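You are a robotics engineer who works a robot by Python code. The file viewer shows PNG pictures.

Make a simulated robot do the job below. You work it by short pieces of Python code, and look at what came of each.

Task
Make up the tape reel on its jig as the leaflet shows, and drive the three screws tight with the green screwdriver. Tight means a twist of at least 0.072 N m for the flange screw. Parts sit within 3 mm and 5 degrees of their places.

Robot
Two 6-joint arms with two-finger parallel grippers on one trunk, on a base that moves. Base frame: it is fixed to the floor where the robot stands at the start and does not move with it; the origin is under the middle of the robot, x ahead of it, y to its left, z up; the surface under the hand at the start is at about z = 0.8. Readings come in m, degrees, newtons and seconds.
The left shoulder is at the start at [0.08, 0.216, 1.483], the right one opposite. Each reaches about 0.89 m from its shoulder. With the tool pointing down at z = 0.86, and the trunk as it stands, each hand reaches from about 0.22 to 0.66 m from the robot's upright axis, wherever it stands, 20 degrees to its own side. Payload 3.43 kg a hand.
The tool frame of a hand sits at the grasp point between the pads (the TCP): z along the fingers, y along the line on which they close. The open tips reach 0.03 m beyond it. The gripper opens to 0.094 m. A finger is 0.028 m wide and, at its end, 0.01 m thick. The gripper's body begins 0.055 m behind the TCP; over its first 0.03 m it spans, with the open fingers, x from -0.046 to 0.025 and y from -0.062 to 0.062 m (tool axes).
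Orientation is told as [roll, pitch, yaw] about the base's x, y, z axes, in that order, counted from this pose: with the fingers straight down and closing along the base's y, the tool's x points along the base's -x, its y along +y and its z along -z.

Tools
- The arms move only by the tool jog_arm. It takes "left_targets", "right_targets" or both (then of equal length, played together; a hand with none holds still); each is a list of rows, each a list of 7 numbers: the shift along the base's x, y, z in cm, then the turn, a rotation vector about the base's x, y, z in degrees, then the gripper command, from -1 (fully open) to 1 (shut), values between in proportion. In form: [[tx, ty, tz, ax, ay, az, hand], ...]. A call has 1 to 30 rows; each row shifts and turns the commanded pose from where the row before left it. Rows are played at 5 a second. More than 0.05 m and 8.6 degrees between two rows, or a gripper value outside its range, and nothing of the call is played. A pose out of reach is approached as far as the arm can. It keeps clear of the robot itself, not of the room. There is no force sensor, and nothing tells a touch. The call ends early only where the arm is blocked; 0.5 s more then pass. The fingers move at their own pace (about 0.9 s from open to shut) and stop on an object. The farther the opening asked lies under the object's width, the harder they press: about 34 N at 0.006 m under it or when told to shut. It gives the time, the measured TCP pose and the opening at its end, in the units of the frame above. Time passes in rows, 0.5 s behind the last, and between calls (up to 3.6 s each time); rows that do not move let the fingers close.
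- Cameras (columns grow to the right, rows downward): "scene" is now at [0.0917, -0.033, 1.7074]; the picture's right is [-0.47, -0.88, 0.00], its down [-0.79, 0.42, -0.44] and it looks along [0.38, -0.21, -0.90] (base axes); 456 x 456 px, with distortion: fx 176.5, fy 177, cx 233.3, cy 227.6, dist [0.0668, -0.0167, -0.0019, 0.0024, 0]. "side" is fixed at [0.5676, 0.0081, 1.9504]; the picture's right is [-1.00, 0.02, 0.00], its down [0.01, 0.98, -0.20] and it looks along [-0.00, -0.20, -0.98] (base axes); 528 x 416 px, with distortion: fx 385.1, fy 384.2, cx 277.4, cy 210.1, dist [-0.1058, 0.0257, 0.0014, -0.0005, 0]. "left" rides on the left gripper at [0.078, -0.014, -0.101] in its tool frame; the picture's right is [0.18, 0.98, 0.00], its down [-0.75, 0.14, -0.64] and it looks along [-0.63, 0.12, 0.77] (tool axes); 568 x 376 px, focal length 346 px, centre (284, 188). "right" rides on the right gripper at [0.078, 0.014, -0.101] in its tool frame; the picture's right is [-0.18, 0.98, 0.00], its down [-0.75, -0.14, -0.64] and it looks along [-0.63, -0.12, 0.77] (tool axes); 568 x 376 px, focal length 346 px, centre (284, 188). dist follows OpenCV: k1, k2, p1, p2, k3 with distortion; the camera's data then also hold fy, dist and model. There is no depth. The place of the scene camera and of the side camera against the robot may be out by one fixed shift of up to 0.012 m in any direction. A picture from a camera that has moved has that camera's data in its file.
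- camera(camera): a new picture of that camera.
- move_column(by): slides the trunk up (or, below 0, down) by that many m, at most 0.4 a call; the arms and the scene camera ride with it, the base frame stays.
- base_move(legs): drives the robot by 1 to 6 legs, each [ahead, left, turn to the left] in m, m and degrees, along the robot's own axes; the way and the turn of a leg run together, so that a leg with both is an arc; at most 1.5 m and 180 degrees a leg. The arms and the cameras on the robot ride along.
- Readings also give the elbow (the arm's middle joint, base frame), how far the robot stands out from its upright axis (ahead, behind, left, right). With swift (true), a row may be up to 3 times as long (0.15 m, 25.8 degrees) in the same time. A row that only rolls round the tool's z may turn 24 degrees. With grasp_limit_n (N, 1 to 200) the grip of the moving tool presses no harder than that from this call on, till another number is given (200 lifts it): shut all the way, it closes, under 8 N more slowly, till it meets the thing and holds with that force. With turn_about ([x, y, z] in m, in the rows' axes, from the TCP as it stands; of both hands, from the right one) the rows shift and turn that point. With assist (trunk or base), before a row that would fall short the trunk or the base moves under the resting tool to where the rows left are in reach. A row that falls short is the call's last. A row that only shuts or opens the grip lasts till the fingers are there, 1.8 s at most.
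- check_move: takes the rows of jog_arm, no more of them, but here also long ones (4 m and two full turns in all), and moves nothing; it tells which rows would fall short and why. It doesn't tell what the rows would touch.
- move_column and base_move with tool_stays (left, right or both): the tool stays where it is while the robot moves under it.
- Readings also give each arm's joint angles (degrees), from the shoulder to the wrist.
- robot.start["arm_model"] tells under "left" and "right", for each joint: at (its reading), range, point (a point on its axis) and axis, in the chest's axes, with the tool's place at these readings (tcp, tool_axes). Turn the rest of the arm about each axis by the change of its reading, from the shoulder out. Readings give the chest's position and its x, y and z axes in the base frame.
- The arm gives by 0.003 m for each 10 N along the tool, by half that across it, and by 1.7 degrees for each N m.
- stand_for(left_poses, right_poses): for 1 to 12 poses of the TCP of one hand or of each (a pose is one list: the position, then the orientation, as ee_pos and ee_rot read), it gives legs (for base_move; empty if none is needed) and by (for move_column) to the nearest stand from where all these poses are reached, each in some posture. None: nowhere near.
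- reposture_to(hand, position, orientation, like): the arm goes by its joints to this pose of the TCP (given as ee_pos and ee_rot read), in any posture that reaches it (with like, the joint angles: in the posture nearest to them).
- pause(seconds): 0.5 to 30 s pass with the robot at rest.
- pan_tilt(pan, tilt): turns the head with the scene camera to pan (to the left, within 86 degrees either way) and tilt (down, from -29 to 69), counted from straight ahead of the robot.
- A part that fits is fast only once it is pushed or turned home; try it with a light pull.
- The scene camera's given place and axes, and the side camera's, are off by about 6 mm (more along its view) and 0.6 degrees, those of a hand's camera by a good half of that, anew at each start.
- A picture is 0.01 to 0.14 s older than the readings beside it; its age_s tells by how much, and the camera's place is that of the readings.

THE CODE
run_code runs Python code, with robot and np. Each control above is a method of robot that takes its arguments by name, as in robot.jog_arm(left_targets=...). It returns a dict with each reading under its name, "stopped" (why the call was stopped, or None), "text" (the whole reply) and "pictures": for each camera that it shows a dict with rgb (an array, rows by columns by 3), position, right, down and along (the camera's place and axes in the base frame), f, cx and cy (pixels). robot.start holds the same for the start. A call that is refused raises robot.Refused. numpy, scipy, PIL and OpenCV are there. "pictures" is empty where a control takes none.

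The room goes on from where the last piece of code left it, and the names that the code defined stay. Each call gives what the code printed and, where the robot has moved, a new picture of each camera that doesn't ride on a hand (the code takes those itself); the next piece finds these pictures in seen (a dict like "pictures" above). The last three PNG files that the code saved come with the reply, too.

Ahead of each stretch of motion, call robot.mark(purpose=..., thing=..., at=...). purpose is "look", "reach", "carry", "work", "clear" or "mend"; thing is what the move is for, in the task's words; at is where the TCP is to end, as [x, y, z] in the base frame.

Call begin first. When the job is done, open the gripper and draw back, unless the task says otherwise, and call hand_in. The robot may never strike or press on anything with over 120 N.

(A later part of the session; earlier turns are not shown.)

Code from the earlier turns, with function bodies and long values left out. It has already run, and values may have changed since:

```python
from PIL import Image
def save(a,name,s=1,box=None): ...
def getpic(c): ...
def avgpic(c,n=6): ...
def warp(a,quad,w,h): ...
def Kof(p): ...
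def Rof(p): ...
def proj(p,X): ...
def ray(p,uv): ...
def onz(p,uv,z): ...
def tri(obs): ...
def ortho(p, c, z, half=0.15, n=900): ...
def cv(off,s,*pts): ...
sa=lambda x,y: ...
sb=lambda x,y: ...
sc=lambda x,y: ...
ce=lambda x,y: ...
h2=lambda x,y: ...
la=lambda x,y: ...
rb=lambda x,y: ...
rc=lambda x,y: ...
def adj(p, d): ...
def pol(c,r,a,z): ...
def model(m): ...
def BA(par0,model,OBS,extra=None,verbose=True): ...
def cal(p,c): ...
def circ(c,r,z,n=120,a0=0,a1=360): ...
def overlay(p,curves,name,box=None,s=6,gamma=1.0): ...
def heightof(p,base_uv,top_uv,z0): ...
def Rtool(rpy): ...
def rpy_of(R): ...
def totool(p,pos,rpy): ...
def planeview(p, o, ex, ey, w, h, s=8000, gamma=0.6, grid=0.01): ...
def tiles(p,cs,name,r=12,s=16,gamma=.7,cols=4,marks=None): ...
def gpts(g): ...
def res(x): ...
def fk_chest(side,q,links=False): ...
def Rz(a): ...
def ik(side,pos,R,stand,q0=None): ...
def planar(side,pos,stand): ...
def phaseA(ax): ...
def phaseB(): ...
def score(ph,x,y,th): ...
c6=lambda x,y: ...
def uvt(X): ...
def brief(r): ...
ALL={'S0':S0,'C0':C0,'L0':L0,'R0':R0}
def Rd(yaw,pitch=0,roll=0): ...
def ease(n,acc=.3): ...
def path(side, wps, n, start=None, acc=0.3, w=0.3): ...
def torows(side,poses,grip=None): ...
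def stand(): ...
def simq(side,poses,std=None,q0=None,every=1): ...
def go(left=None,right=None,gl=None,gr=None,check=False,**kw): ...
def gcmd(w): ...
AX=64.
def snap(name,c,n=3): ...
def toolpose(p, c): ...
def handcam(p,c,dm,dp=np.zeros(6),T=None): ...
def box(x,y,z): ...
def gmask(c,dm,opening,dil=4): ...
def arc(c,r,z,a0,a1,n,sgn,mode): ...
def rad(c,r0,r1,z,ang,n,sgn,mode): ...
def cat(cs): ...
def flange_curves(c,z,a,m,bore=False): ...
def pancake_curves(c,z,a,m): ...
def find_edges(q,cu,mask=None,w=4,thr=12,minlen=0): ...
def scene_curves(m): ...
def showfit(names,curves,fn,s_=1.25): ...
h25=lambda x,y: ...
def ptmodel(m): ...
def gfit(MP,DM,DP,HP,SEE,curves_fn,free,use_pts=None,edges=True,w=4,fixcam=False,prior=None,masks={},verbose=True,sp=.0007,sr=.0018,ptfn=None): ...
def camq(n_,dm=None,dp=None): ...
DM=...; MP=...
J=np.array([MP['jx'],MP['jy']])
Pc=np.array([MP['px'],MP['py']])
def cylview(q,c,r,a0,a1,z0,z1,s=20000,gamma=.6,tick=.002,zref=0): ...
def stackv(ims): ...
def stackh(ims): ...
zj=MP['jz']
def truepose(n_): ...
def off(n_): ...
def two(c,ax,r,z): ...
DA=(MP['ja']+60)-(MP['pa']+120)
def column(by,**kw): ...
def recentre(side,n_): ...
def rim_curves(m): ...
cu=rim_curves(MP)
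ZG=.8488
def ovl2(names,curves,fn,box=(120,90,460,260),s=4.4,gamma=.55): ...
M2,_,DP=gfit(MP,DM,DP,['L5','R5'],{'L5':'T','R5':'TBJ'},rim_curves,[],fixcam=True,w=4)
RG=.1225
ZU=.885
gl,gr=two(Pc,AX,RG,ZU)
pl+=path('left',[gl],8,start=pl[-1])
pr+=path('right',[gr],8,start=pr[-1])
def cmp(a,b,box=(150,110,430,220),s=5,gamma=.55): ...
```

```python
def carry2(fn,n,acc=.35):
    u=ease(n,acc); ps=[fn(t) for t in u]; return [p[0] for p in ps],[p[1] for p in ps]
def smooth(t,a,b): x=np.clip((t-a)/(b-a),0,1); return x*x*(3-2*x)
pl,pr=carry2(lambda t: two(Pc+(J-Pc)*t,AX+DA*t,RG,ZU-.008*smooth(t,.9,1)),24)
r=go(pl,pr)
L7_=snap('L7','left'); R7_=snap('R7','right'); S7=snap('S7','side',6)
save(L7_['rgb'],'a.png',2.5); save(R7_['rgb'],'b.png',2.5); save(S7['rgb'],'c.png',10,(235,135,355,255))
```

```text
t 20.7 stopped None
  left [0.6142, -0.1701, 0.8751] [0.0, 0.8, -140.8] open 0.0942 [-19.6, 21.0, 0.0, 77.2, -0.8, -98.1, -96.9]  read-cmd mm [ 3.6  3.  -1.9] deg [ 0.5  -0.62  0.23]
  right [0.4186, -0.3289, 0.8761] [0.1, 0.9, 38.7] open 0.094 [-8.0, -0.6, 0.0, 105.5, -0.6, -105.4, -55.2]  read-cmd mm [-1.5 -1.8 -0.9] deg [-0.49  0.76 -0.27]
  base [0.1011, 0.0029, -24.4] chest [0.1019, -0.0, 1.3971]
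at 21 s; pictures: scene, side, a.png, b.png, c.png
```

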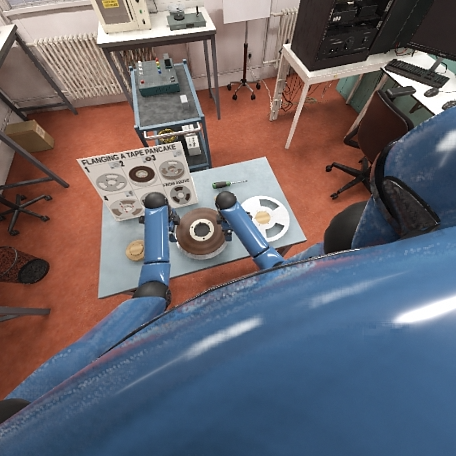

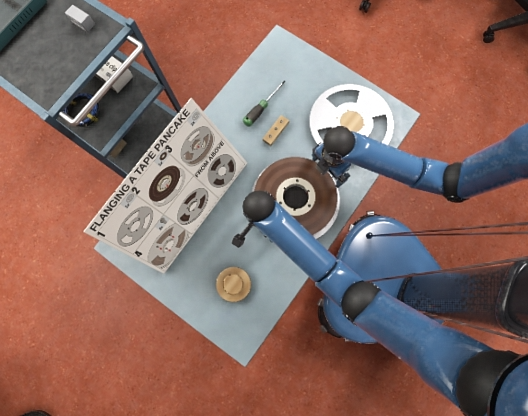

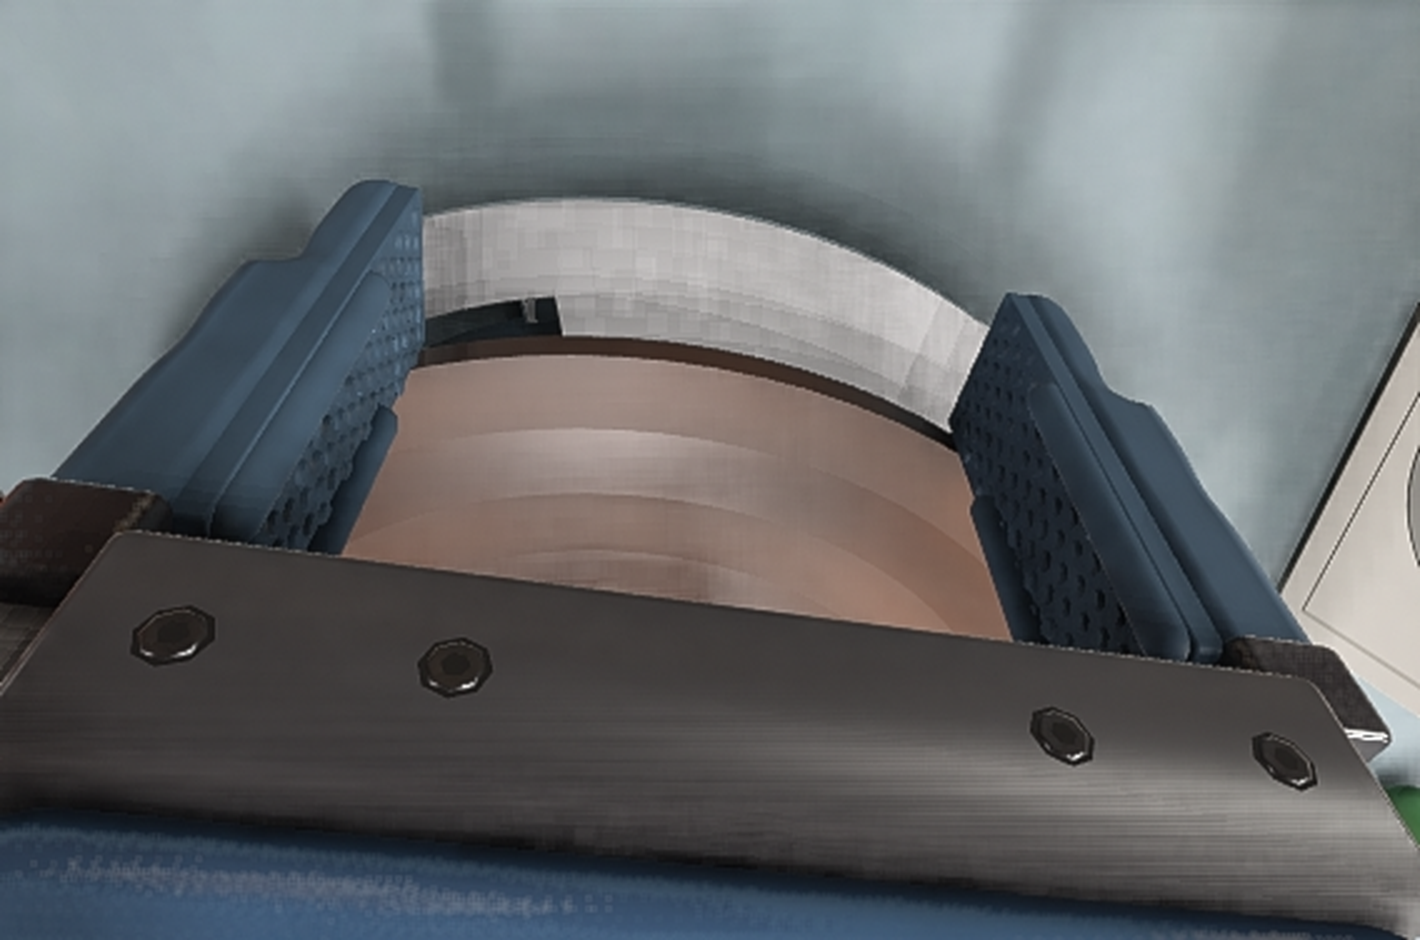

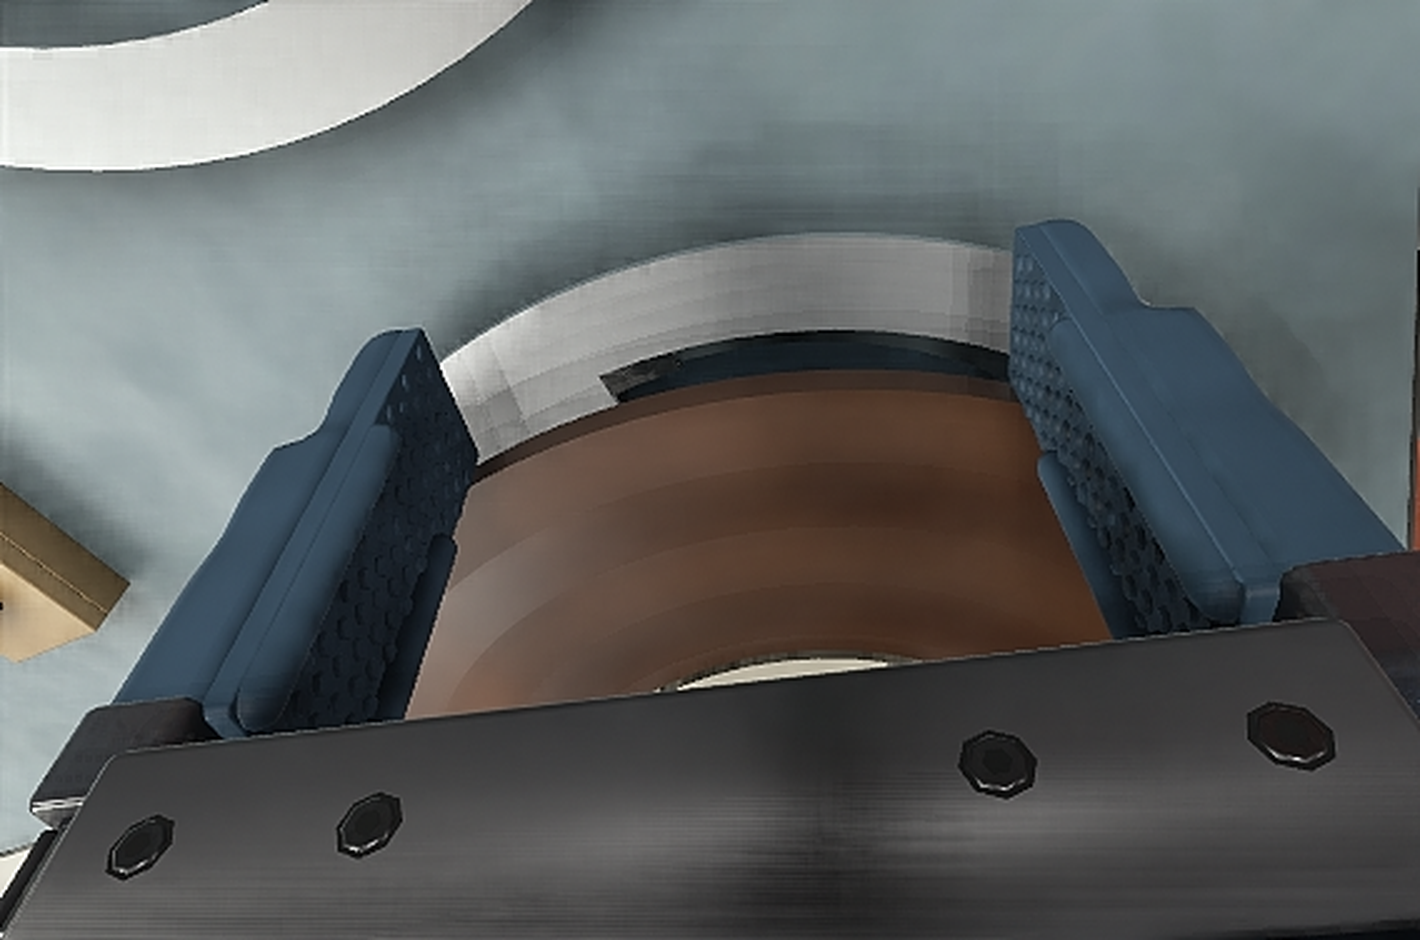

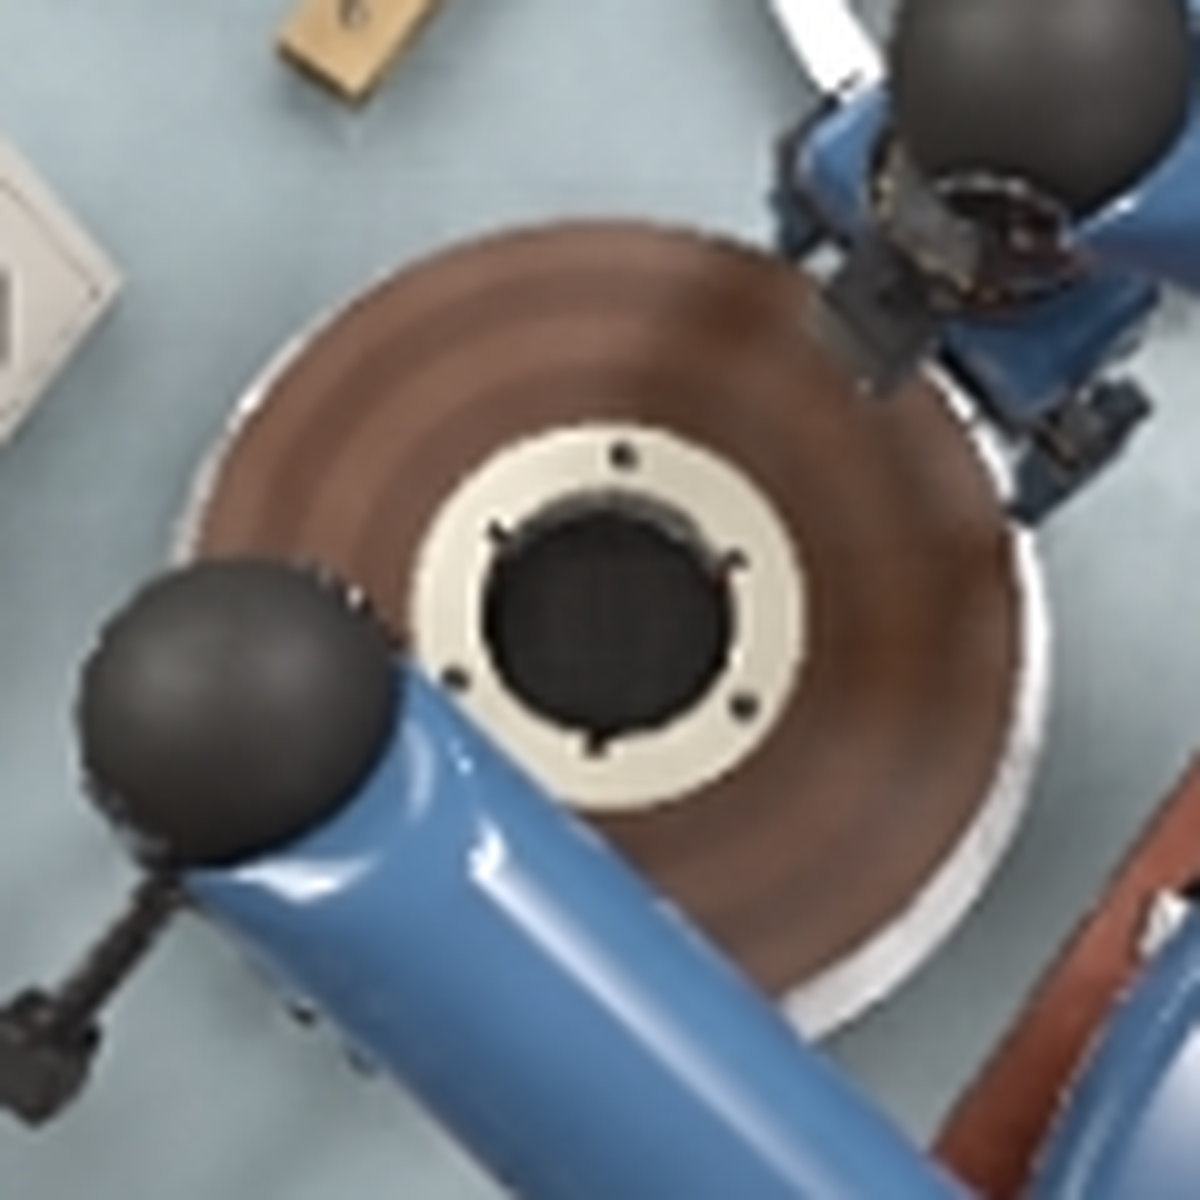

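```python
def hang_curves(m):
    c=(m['px'],m['py']); zt=m['pzz']-m['dt2']
    jc=(m['jx'],m['jy'])
    return {'T':cat([arc(c,m['Rt'],zt,0,360,360,1,2),arc(c,m['Rt'],zt-m['tt'],0,360,360,1,2)]),
            'H':cat([arc(c,m['Rh'],m['pzz'],0,360,70,1,0)]+[arc(pol(c,m['rp'],m['pa']+120*k,0),m['rph'],m['pzz'],0,360,12,-1,0) for k in range(3)]),
            'J':cat([arc(jc,m['Rf'],m['jz'],0,360,240,1,0)]+[arc(jc,m['r2'],m['jz'],m['ja']+120*k-28,m['ja']+120*k+28,30,-1,0) for k in range(3)]+[rad(jc,.107,.1125,m['jz'],m['ja']+120*k+sg*m['al'],6,-sg,0) for k in range(3) for sg in(1,-1)]),
            'F':flange_curves((m['fx'],m['fy']),m['fz'],m['fa'],m,True)}
MH=dict(MP); MH.update(px=J[0],py=J[1],pzz=MP['pzz']+.877-.001-ZG,pa=MP['pa']+DA,tt=.0062)
for w in(4,2): MH,_,DP=gfit(MH,DM,DP,['L7','R7'],{'L7':'TJ','R7':'TJF','S7':'H'},hang_curves,['px','py','pzz','pa'],fixcam=True,w=w,sr=.003)
print('offset mm',(np.array([MH['px'],MH['py']])-J)*1000,'angle',MH['pa']-(MP['ja']-60),'hub under over flange',MH['pzz']-.0107-MP['jz'])
for n_ in('L7','R7'):
    t,R=truepose(n_); print(n_,*off(n_),'tips over flange',[(t+R@[x,y,.03])[2]-MP['jz'] for x in(-.014,.014) for y in(-.05,.05)])
cu=hang_curves(MH); ovl2(['L7','R7'],[cu['T'][0],cu['J'][0]],'a.png',box=(120,60,460,230))
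```

```text
L7T:83/0.20  L7J:46/0.18  R7T:57/0.12  R7J:61/0.36  R7F:16/0.18  S7H:102/0.23  
px=0.5151(0.0001), py=-0.2506(0.0001), pzz=0.8578(0.0002), pa=-96.7353(0.4533)
L7 [-0.64 -0.25  0.01] [ 0.05  0.14 -0.01]
R7 [ 0.23  0.17 -0.15] [-0.04  0.17 -0.21]
L7T:83/0.18  L7J:46/0.19  R7T:58/0.12  R7J:61/0.42  R7F:17/0.23  S7H:101/0.22  
px=0.5151(0.0001), py=-0.2506(0.0001), pzz=0.8578(0.0001), pa=-96.6594(0.4577)
L7 [-0.66 -0.26 -0.03] [ 0.05  0.14 -0.01]
R7 [ 0.22  0.18 -0.09] [-0.06  0.19 -0.22]
offset mm [-0.2003 -0.5045] angle -0.17103967109015628 hub under over flange 0.02688836754531143
L7 [ 2.0753  1.5587 -1.413 ] [ 0.5649 -0.4495  0.2711] tips over flange [np.float64(0.025297416426219743), np.float64(0.02502715025205915), np.float64(0.025641963095206055), np.float64(0.025371696921045572)]
R7 [-1.689  -1.6361 -1.5341] [-0.5489  0.9203 -0.4689] tips over flange [np.float64(0.024828152605926634), np.float64(0.02508583363260719), np.float64(0.025346811420219884), np.float64(0.02560449244690044)]
at 21 s; pictures: a.png
```

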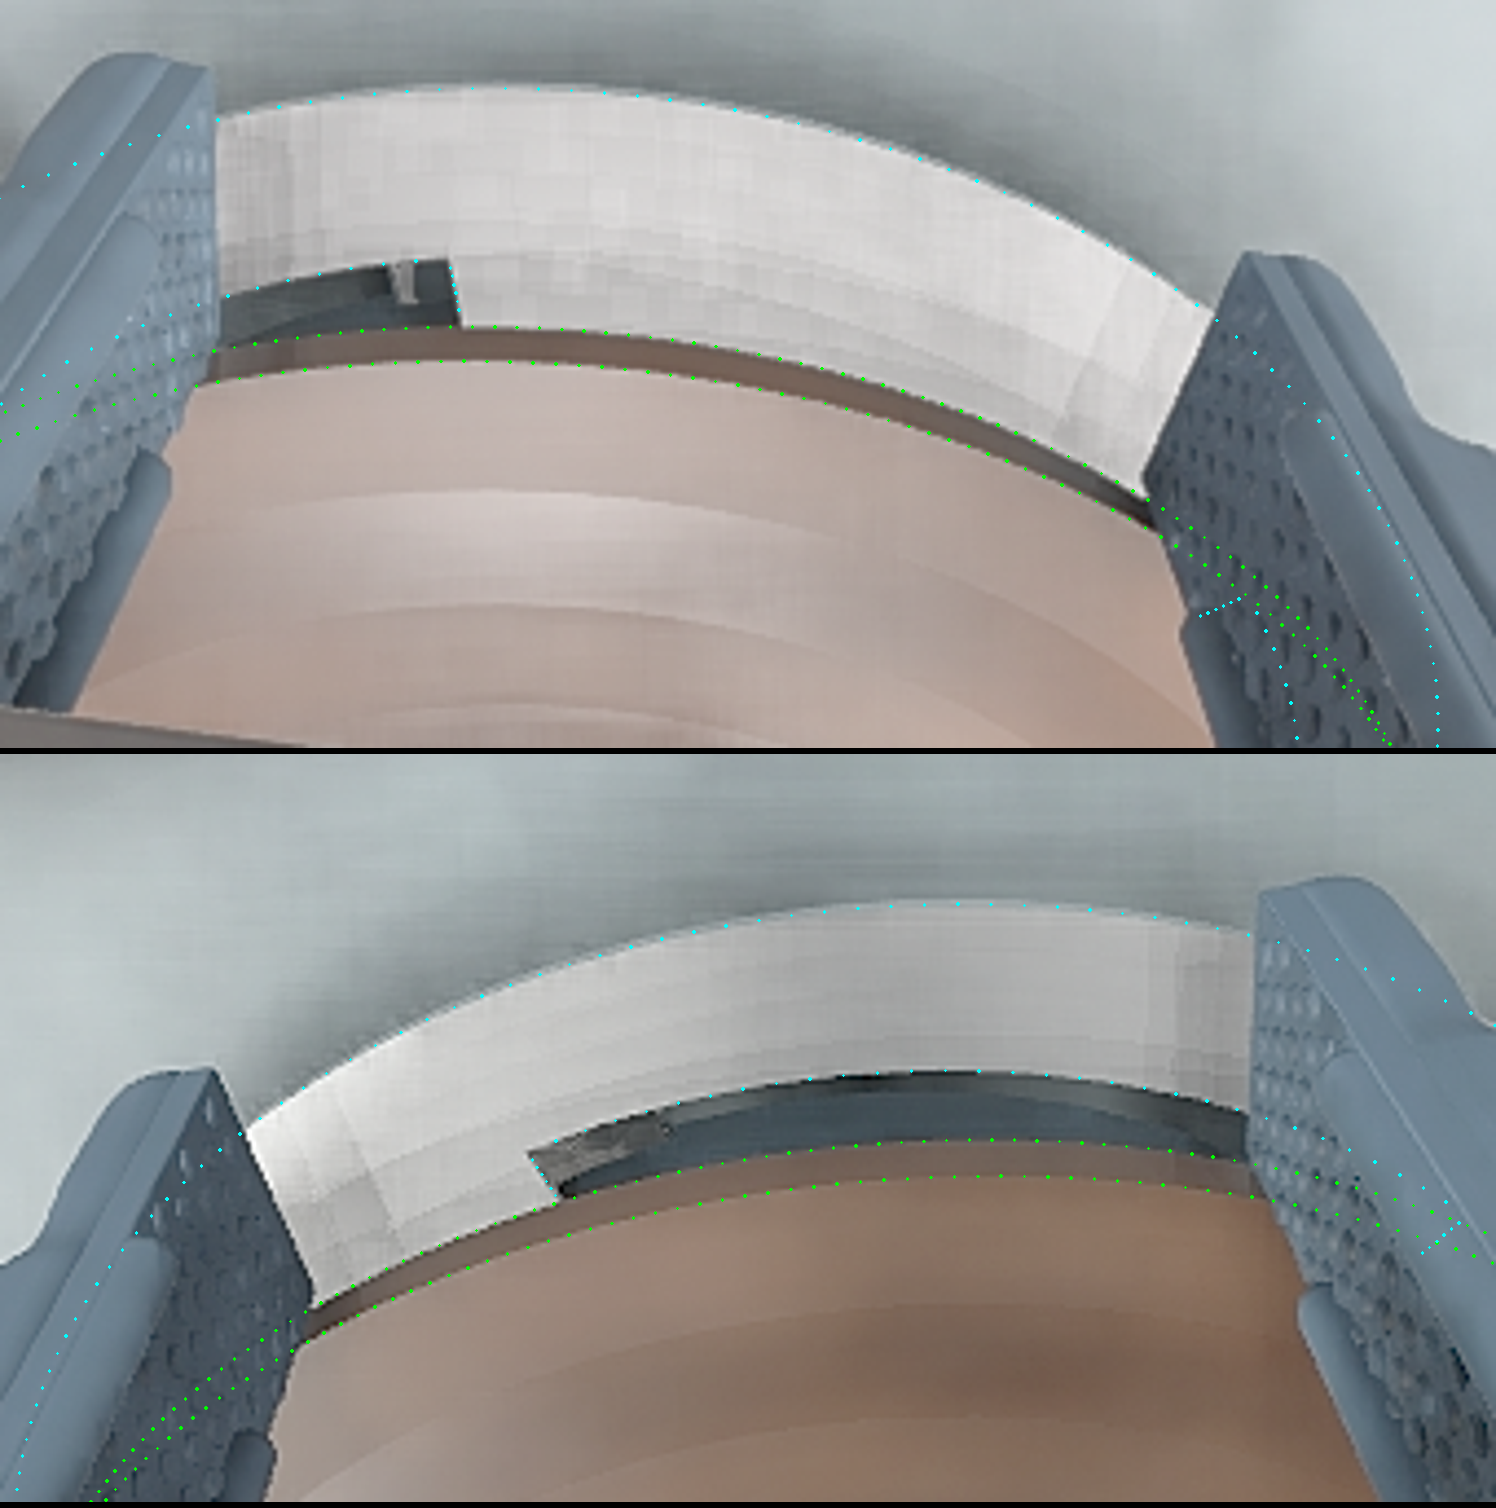

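```python
JC=J+np.array([.0002,.0005]); AXP=AX+DA+.1
pl,pr=carry2(lambda t: two(J+(JC-J)*smooth(t,0,.2),AX+DA+.1*smooth(t,0,.2),RG,.877-.0238*t),12)
r=go(pl,pr)
L8_=snap('L8','left'); R8_=snap('R8','right'); S8=snap('S8','side',6)
MH.update(px=J[0],py=J[1],pzz=MH['pzz']-.0238)
for w in(4,2): MH,_,DP=gfit(MH,DM,DP,['L8','R8'],{'L8':'TJ','R8':'TJF','S8':'H'},hang_curves,['px','py','pzz','pa'],fixcam=True,w=w,sr=.003,verbose=w==2)
print('offset mm',(np.array([MH['px'],MH['py']])-J)*1000,'angle',MH['pa']-(MP['ja']-60),'hub under over flange',MH['pzz']-.0107-MP['jz'])
for n_ in('L8','R8'):
    t,R=truepose(n_); print(n_,*off(n_),'tips over flange',np.array([(t+R@[x,y,.03])[2]-MP['jz'] for x in(-.014,.014) for y in(-.05,.05)]))
cu=hang_curves(MH); ovl2(['L8','R8'],[cu['T'][0],cu['J'][0]],'a.png',box=(120,60,460,230))
save(S8['rgb'],'c.png',10,(235,135,355,255))
```

```text
t 23.4 stopped None
  left [0.614, -0.1691, 0.8516] [-0.1, 0.6, -140.7] open 0.0942 [-19.4, 20.9, 0.0, 73.1, -0.6, -93.9, -97.0]  read-cmd mm [ 3.4  3.3 -1.6] deg [ 0.46 -0.4   0.23]
  right [0.418, -0.3287, 0.8517] [0.1, 0.7, 38.6] open 0.094 [-8.2, -1.2, 0.0, 101.8, -0.5, -101.1, -55.0]  read-cmd mm [-2.4 -1.9 -1.5] deg [-0.36  0.61 -0.47]
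  base [0.1011, 0.0029, -24.4] chest [0.1011, 0.0003, 1.3977]
L8T:88/0.15  L8J:28/0.21  R8T:88/0.12  R8J:43/0.31  R8F:17/0.24  S8H:105/0.17  
px=0.5153(0.0001), py=-0.2495(0.0001), pzz=0.8346(0.0001), pa=-97.2803(0.4829)
L8 [-0.67 -0.52  0.91] [ 0.07 -0.01 -0.  ]
R8 [-0.63  0.92  1.73] [ 0.19 -0.02 -0.21]
offset mm [0.0316 0.632 ] angle -0.7919673380414594 hub under over flange 0.0036931053382368573
L8 [ 2.0064  1.8937 -1.302 ] [ 0.4969 -0.4317  0.1972] tips over flange [0.0016 0.0014 0.0019 0.0017]
R8 [-2.7604 -1.0976  0.1738] [-0.1551  0.5486 -0.6189] tips over flange [0.0028 0.0032 0.0031 0.0034]
at 23 s; pictures: scene, side, a.png, c.png
```

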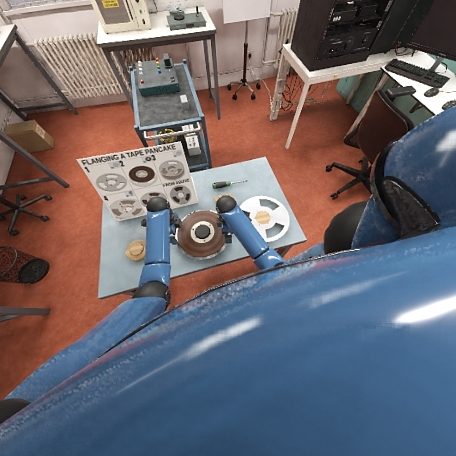

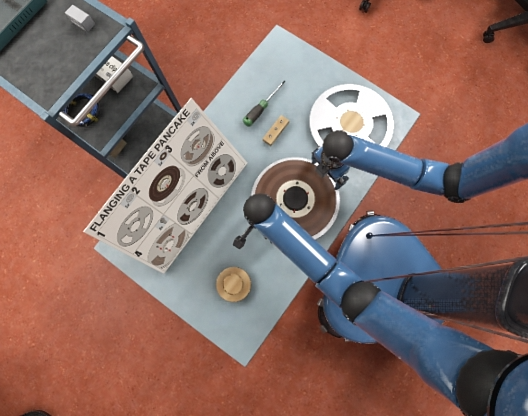

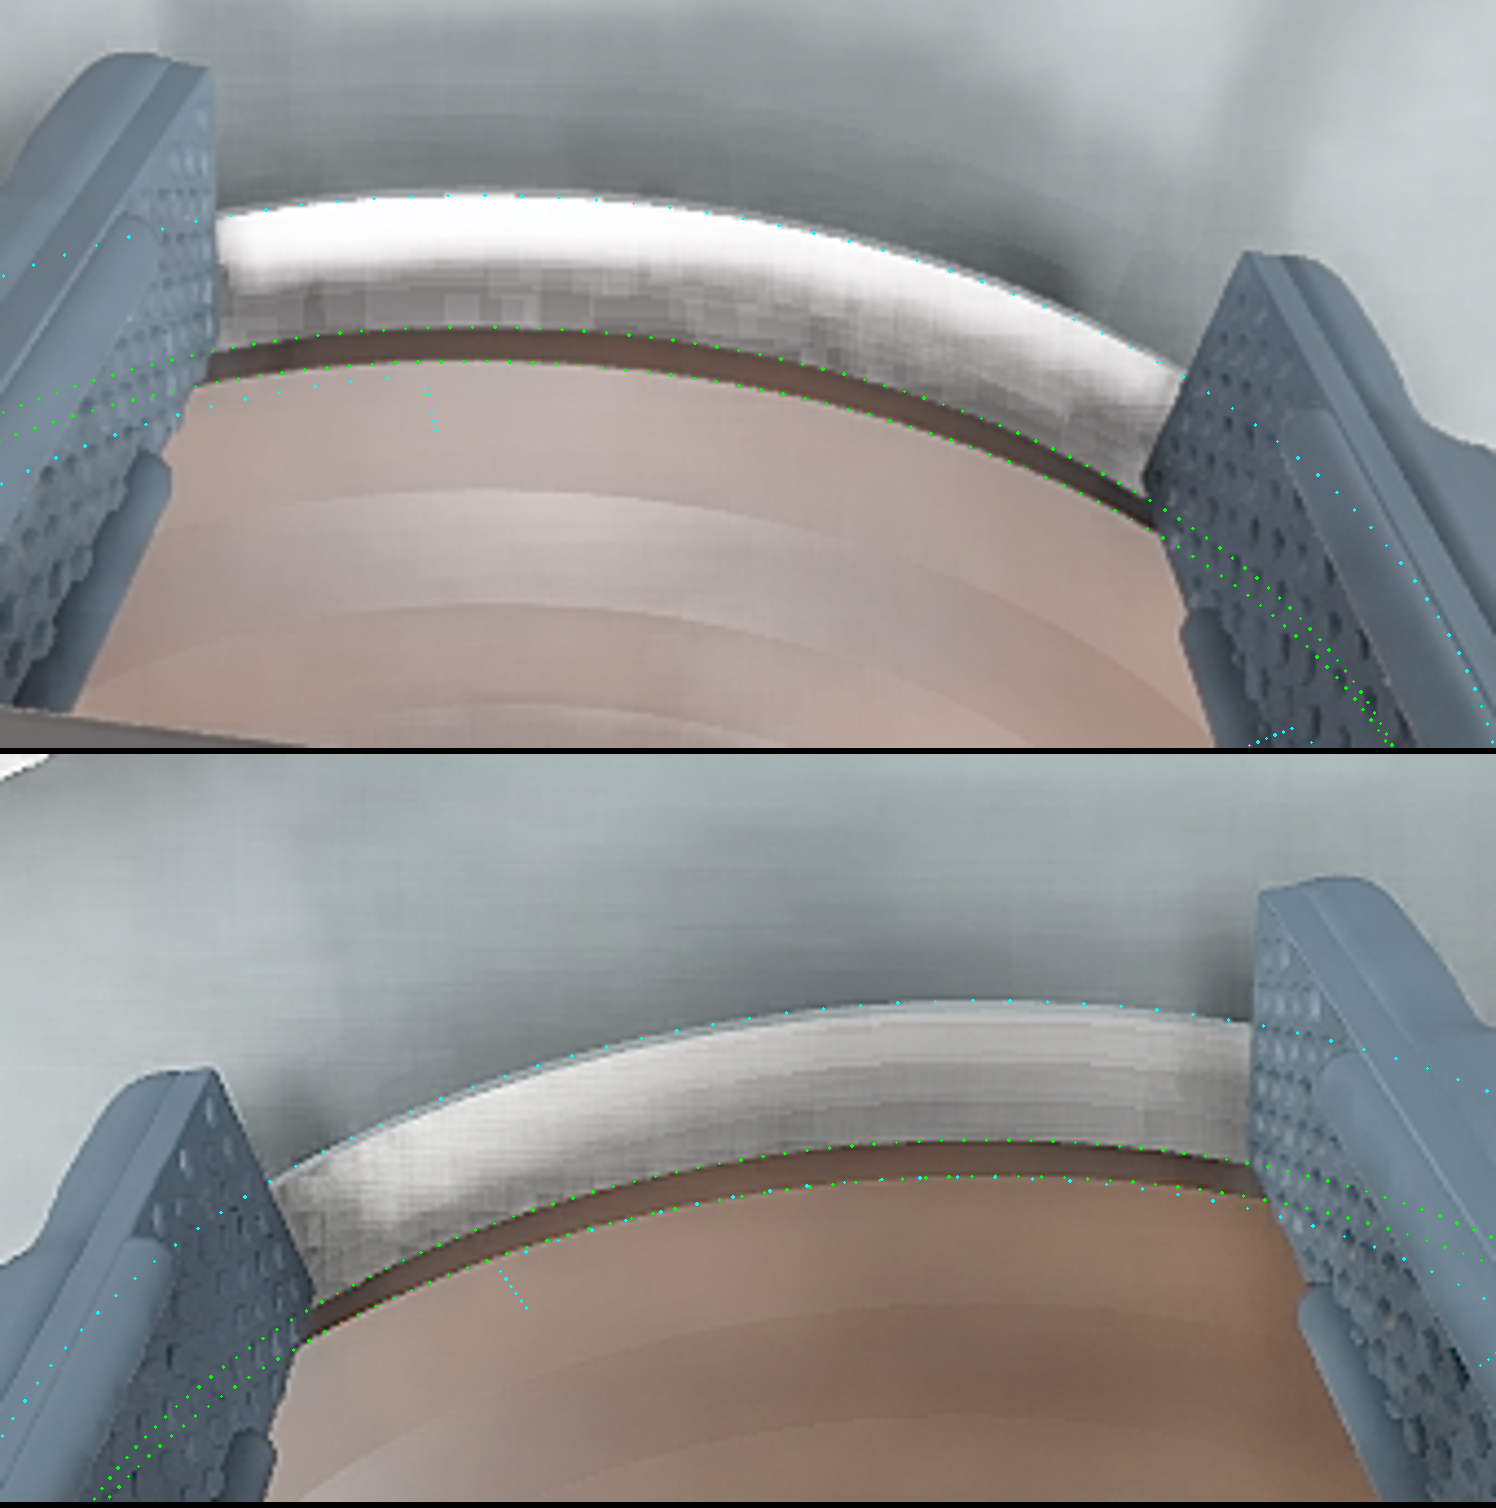

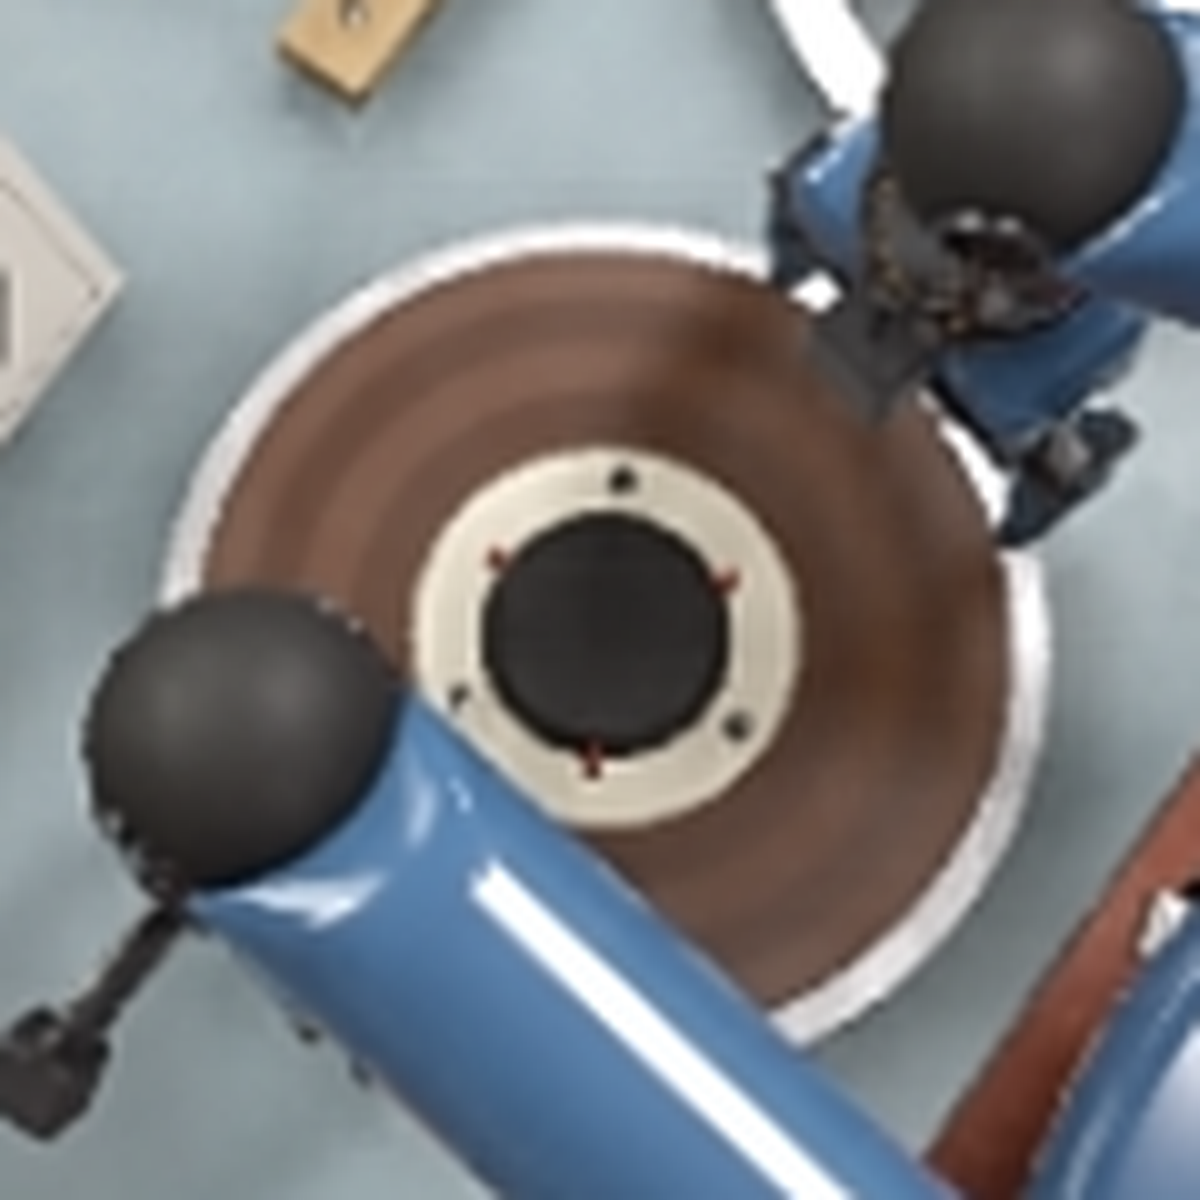

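```python
a1,b1=two(JC,AXP,RG,.8525); a2,b2=two(JC,AXP,.1275,.8522); a3,b3=two(JC,AXP,.137,.858); a4,b4=two(JC,AXP,.138,.915)
robot.mark(purpose='clear',thing='tape pancake',at=[float(v) for v in b4[0]])
pl=path('left',[a1],1); pr=path('right',[b1],1)
pl+=path('left',[a2],4,start=a1); pr+=path('right',[b2],4,start=b1)
pl+=path('left',[a3,a4],8,start=a2); pr+=path('right',[b3,b4],8,start=b2)
print(simq('right',pr,every=20).round(1))
r=go(pl,pr)
L9_=snap('L9','left'); R9_=snap('R9','right'); S9=snap('S9','side',6)
save(L9_['rgb'],'a.png',2.5); save(R9_['rgb'],'b.png',2.5)
```

```text
[[  -8.2   -1.     0.   101.7    0.  -100.7  -55.3    0.    14.3]
 [  -6.    -0.7    0.   112.7    0.  -112.   -57.5    0.     3. ]]
t 26.4 stopped None
  left [0.6201, -0.162, 0.9147] [-0.2, -0.1, -141.0] open 0.0942 [-18.0, 21.7, 0.0, 83.0, -0.1, -104.9, -98.6]  read-cmd mm [-2.6  0.6 -0.3] deg [ 0.09  0.2  -0.07]
  right [0.409, -0.3352, 0.9148] [-0.3, 0.0, 38.7] open 0.094 [-6.2, -0.8, 0.0, 112.8, -0.1, -111.9, -57.0]  read-cmd mm [ 0.6  1.4 -0.2] deg [-0.23 -0.19 -0.37]
  base [0.1011, 0.0029, -24.4] chest [0.1006, 0.0008, 1.3978]
at 26 s; pictures: scene, side, a.png, b.png
```

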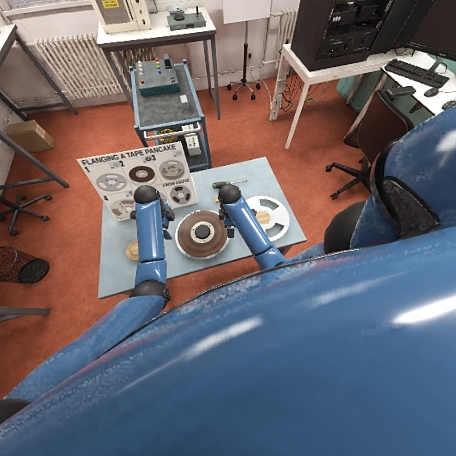

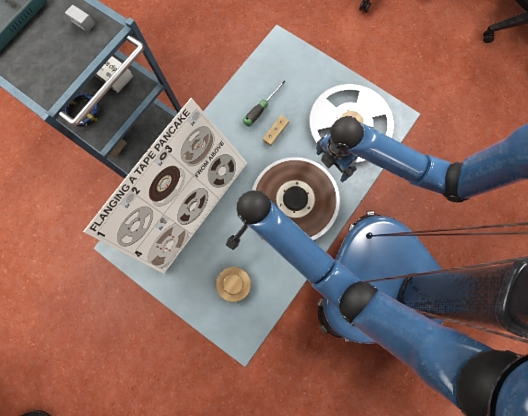

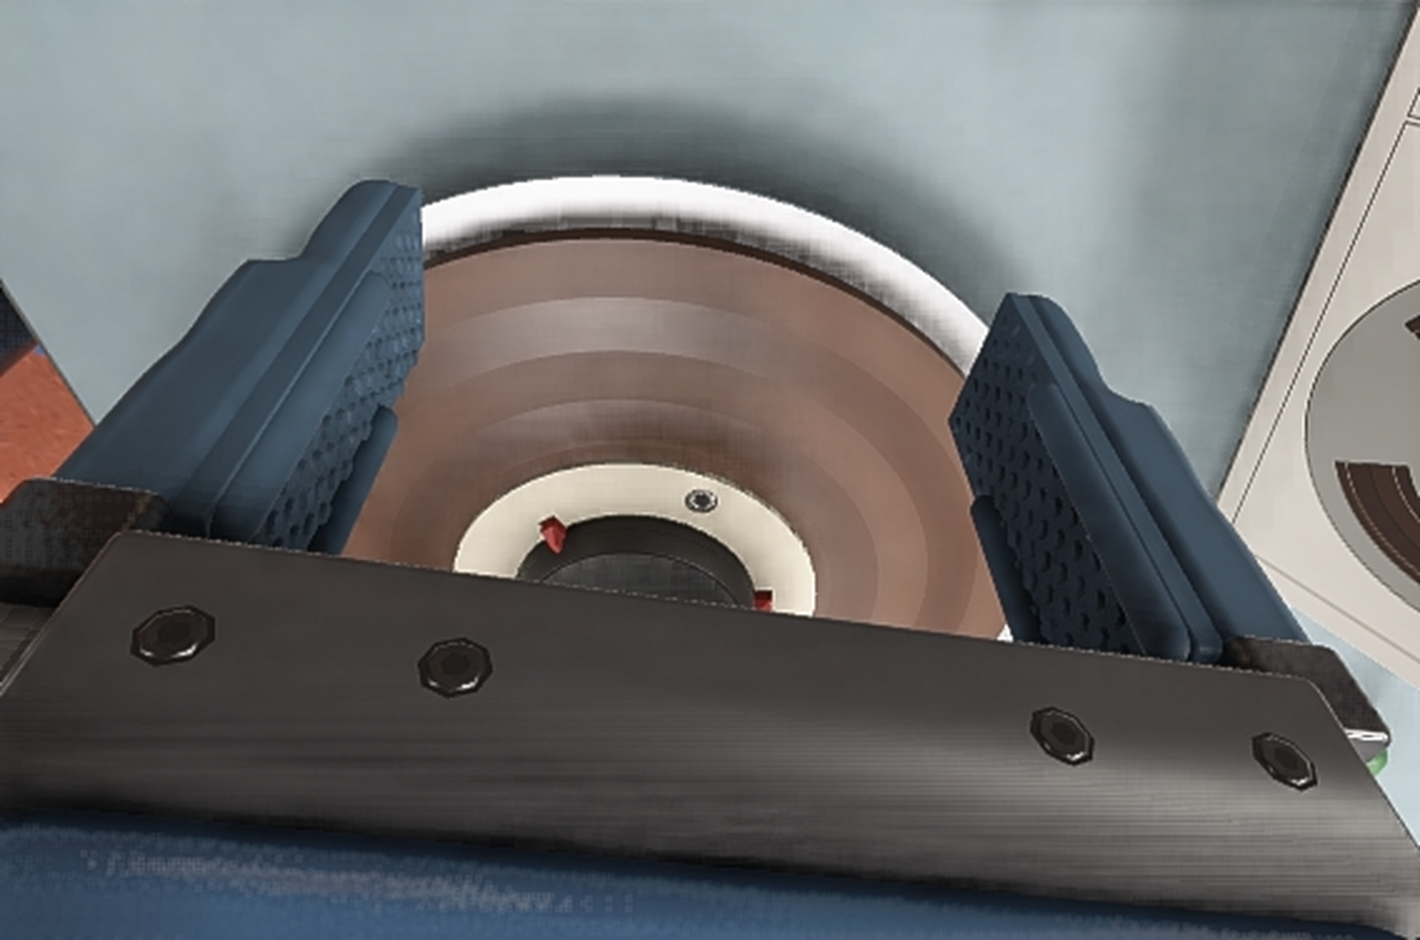

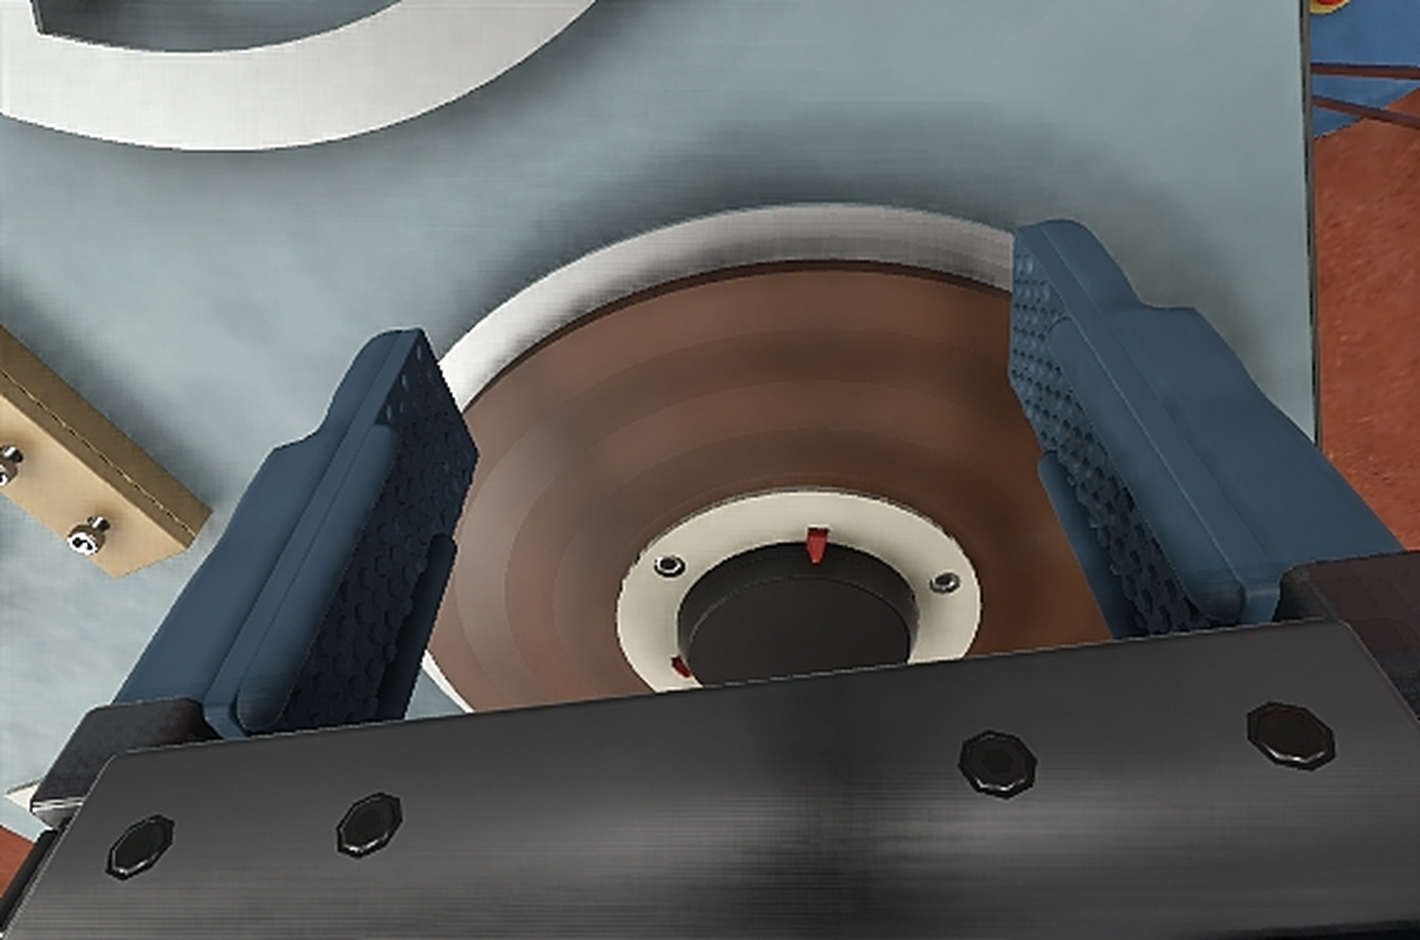

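```python
def seat_curves(m):
    o=hang_curves(m); jc=(m['jx'],m['jy'])
    o['J']=cat([arc(jc,m['Rf'],m['jz']-.0005,0,360,240,1,0)])
    o['S']=cat([arc(jc,.034,m['jz']+.0218,0,360,60,1,1)])
    return o
MH.update(px=J[0],py=J[1],pzz=.831)
for w in(3,2): MH,_,DP=gfit(MH,DM,DP,['L9','R9'],{'L9':'TJH','R9':'TJFH','S9':'H'},seat_curves,['px','py','pzz','pa'],fixcam=True,w=w,sr=.003,verbose=w==2)
print('offset mm',(np.array([MH['px'],MH['py']])-J)*1000,'angle',MH['pa']-(MP['ja']-60),'hub top over flange',MH['pzz']-MP['jz'])
for n_ in('L9','R9'): print(n_,*off(n_))
posts=[pol(J,.048,MP['ja']+60+120*k,0) for k in range(3)]
overlay(camq('R9'),[circ(J,.034,zj+.0218)]+[circ(p,.0036,zj+.0093,24) for p in posts]+[circ(p,.0044,MH['pzz'],24) for p in posts],'a.png',(240,185,400,285),9,.7)
overlay(camq('L9'),[circ(J,.034,zj+.0218)]+[circ(p,.0036,zj+.0093,24) for p in posts]+[circ(p,.0044,MH['pzz'],24) for p in posts],'b.png',(175,175,335,255),9,.7)
save(R9_['rgb'],'c.png',14,(0,165,90,240))
```

```text
L9T:131/0.17  L9J:43/0.18  L9H:40/0.17  R9T:130/0.17  R9J:46/0.47  R9F:21/0.38  R9H:64/0.27  S9H:103/0.17  
px=0.5154(0.0001), py=-0.2496(0.0001), pzz=0.8320(0.0001), pa=-96.5688(0.1630)
L9 [0.5  0.17 0.56] [ 0.01 -0.02  0.  ]
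R9 [-0.29 -0.21 -0.19] [ 0.27  0.03 -0.02]
offset mm [0.1253 0.5284] angle -0.08038980710659871 hub top over flange 0.011791273713795514
L9 [-2.0671 -0.2729  0.1781] [ 0.0891  0.1114 -0.0428]
R9 [0.2243 0.587  0.4114] [ 0.1234 -0.1365 -0.328 ]
at 26 s; pictures: a.png, b.png, c.png
```

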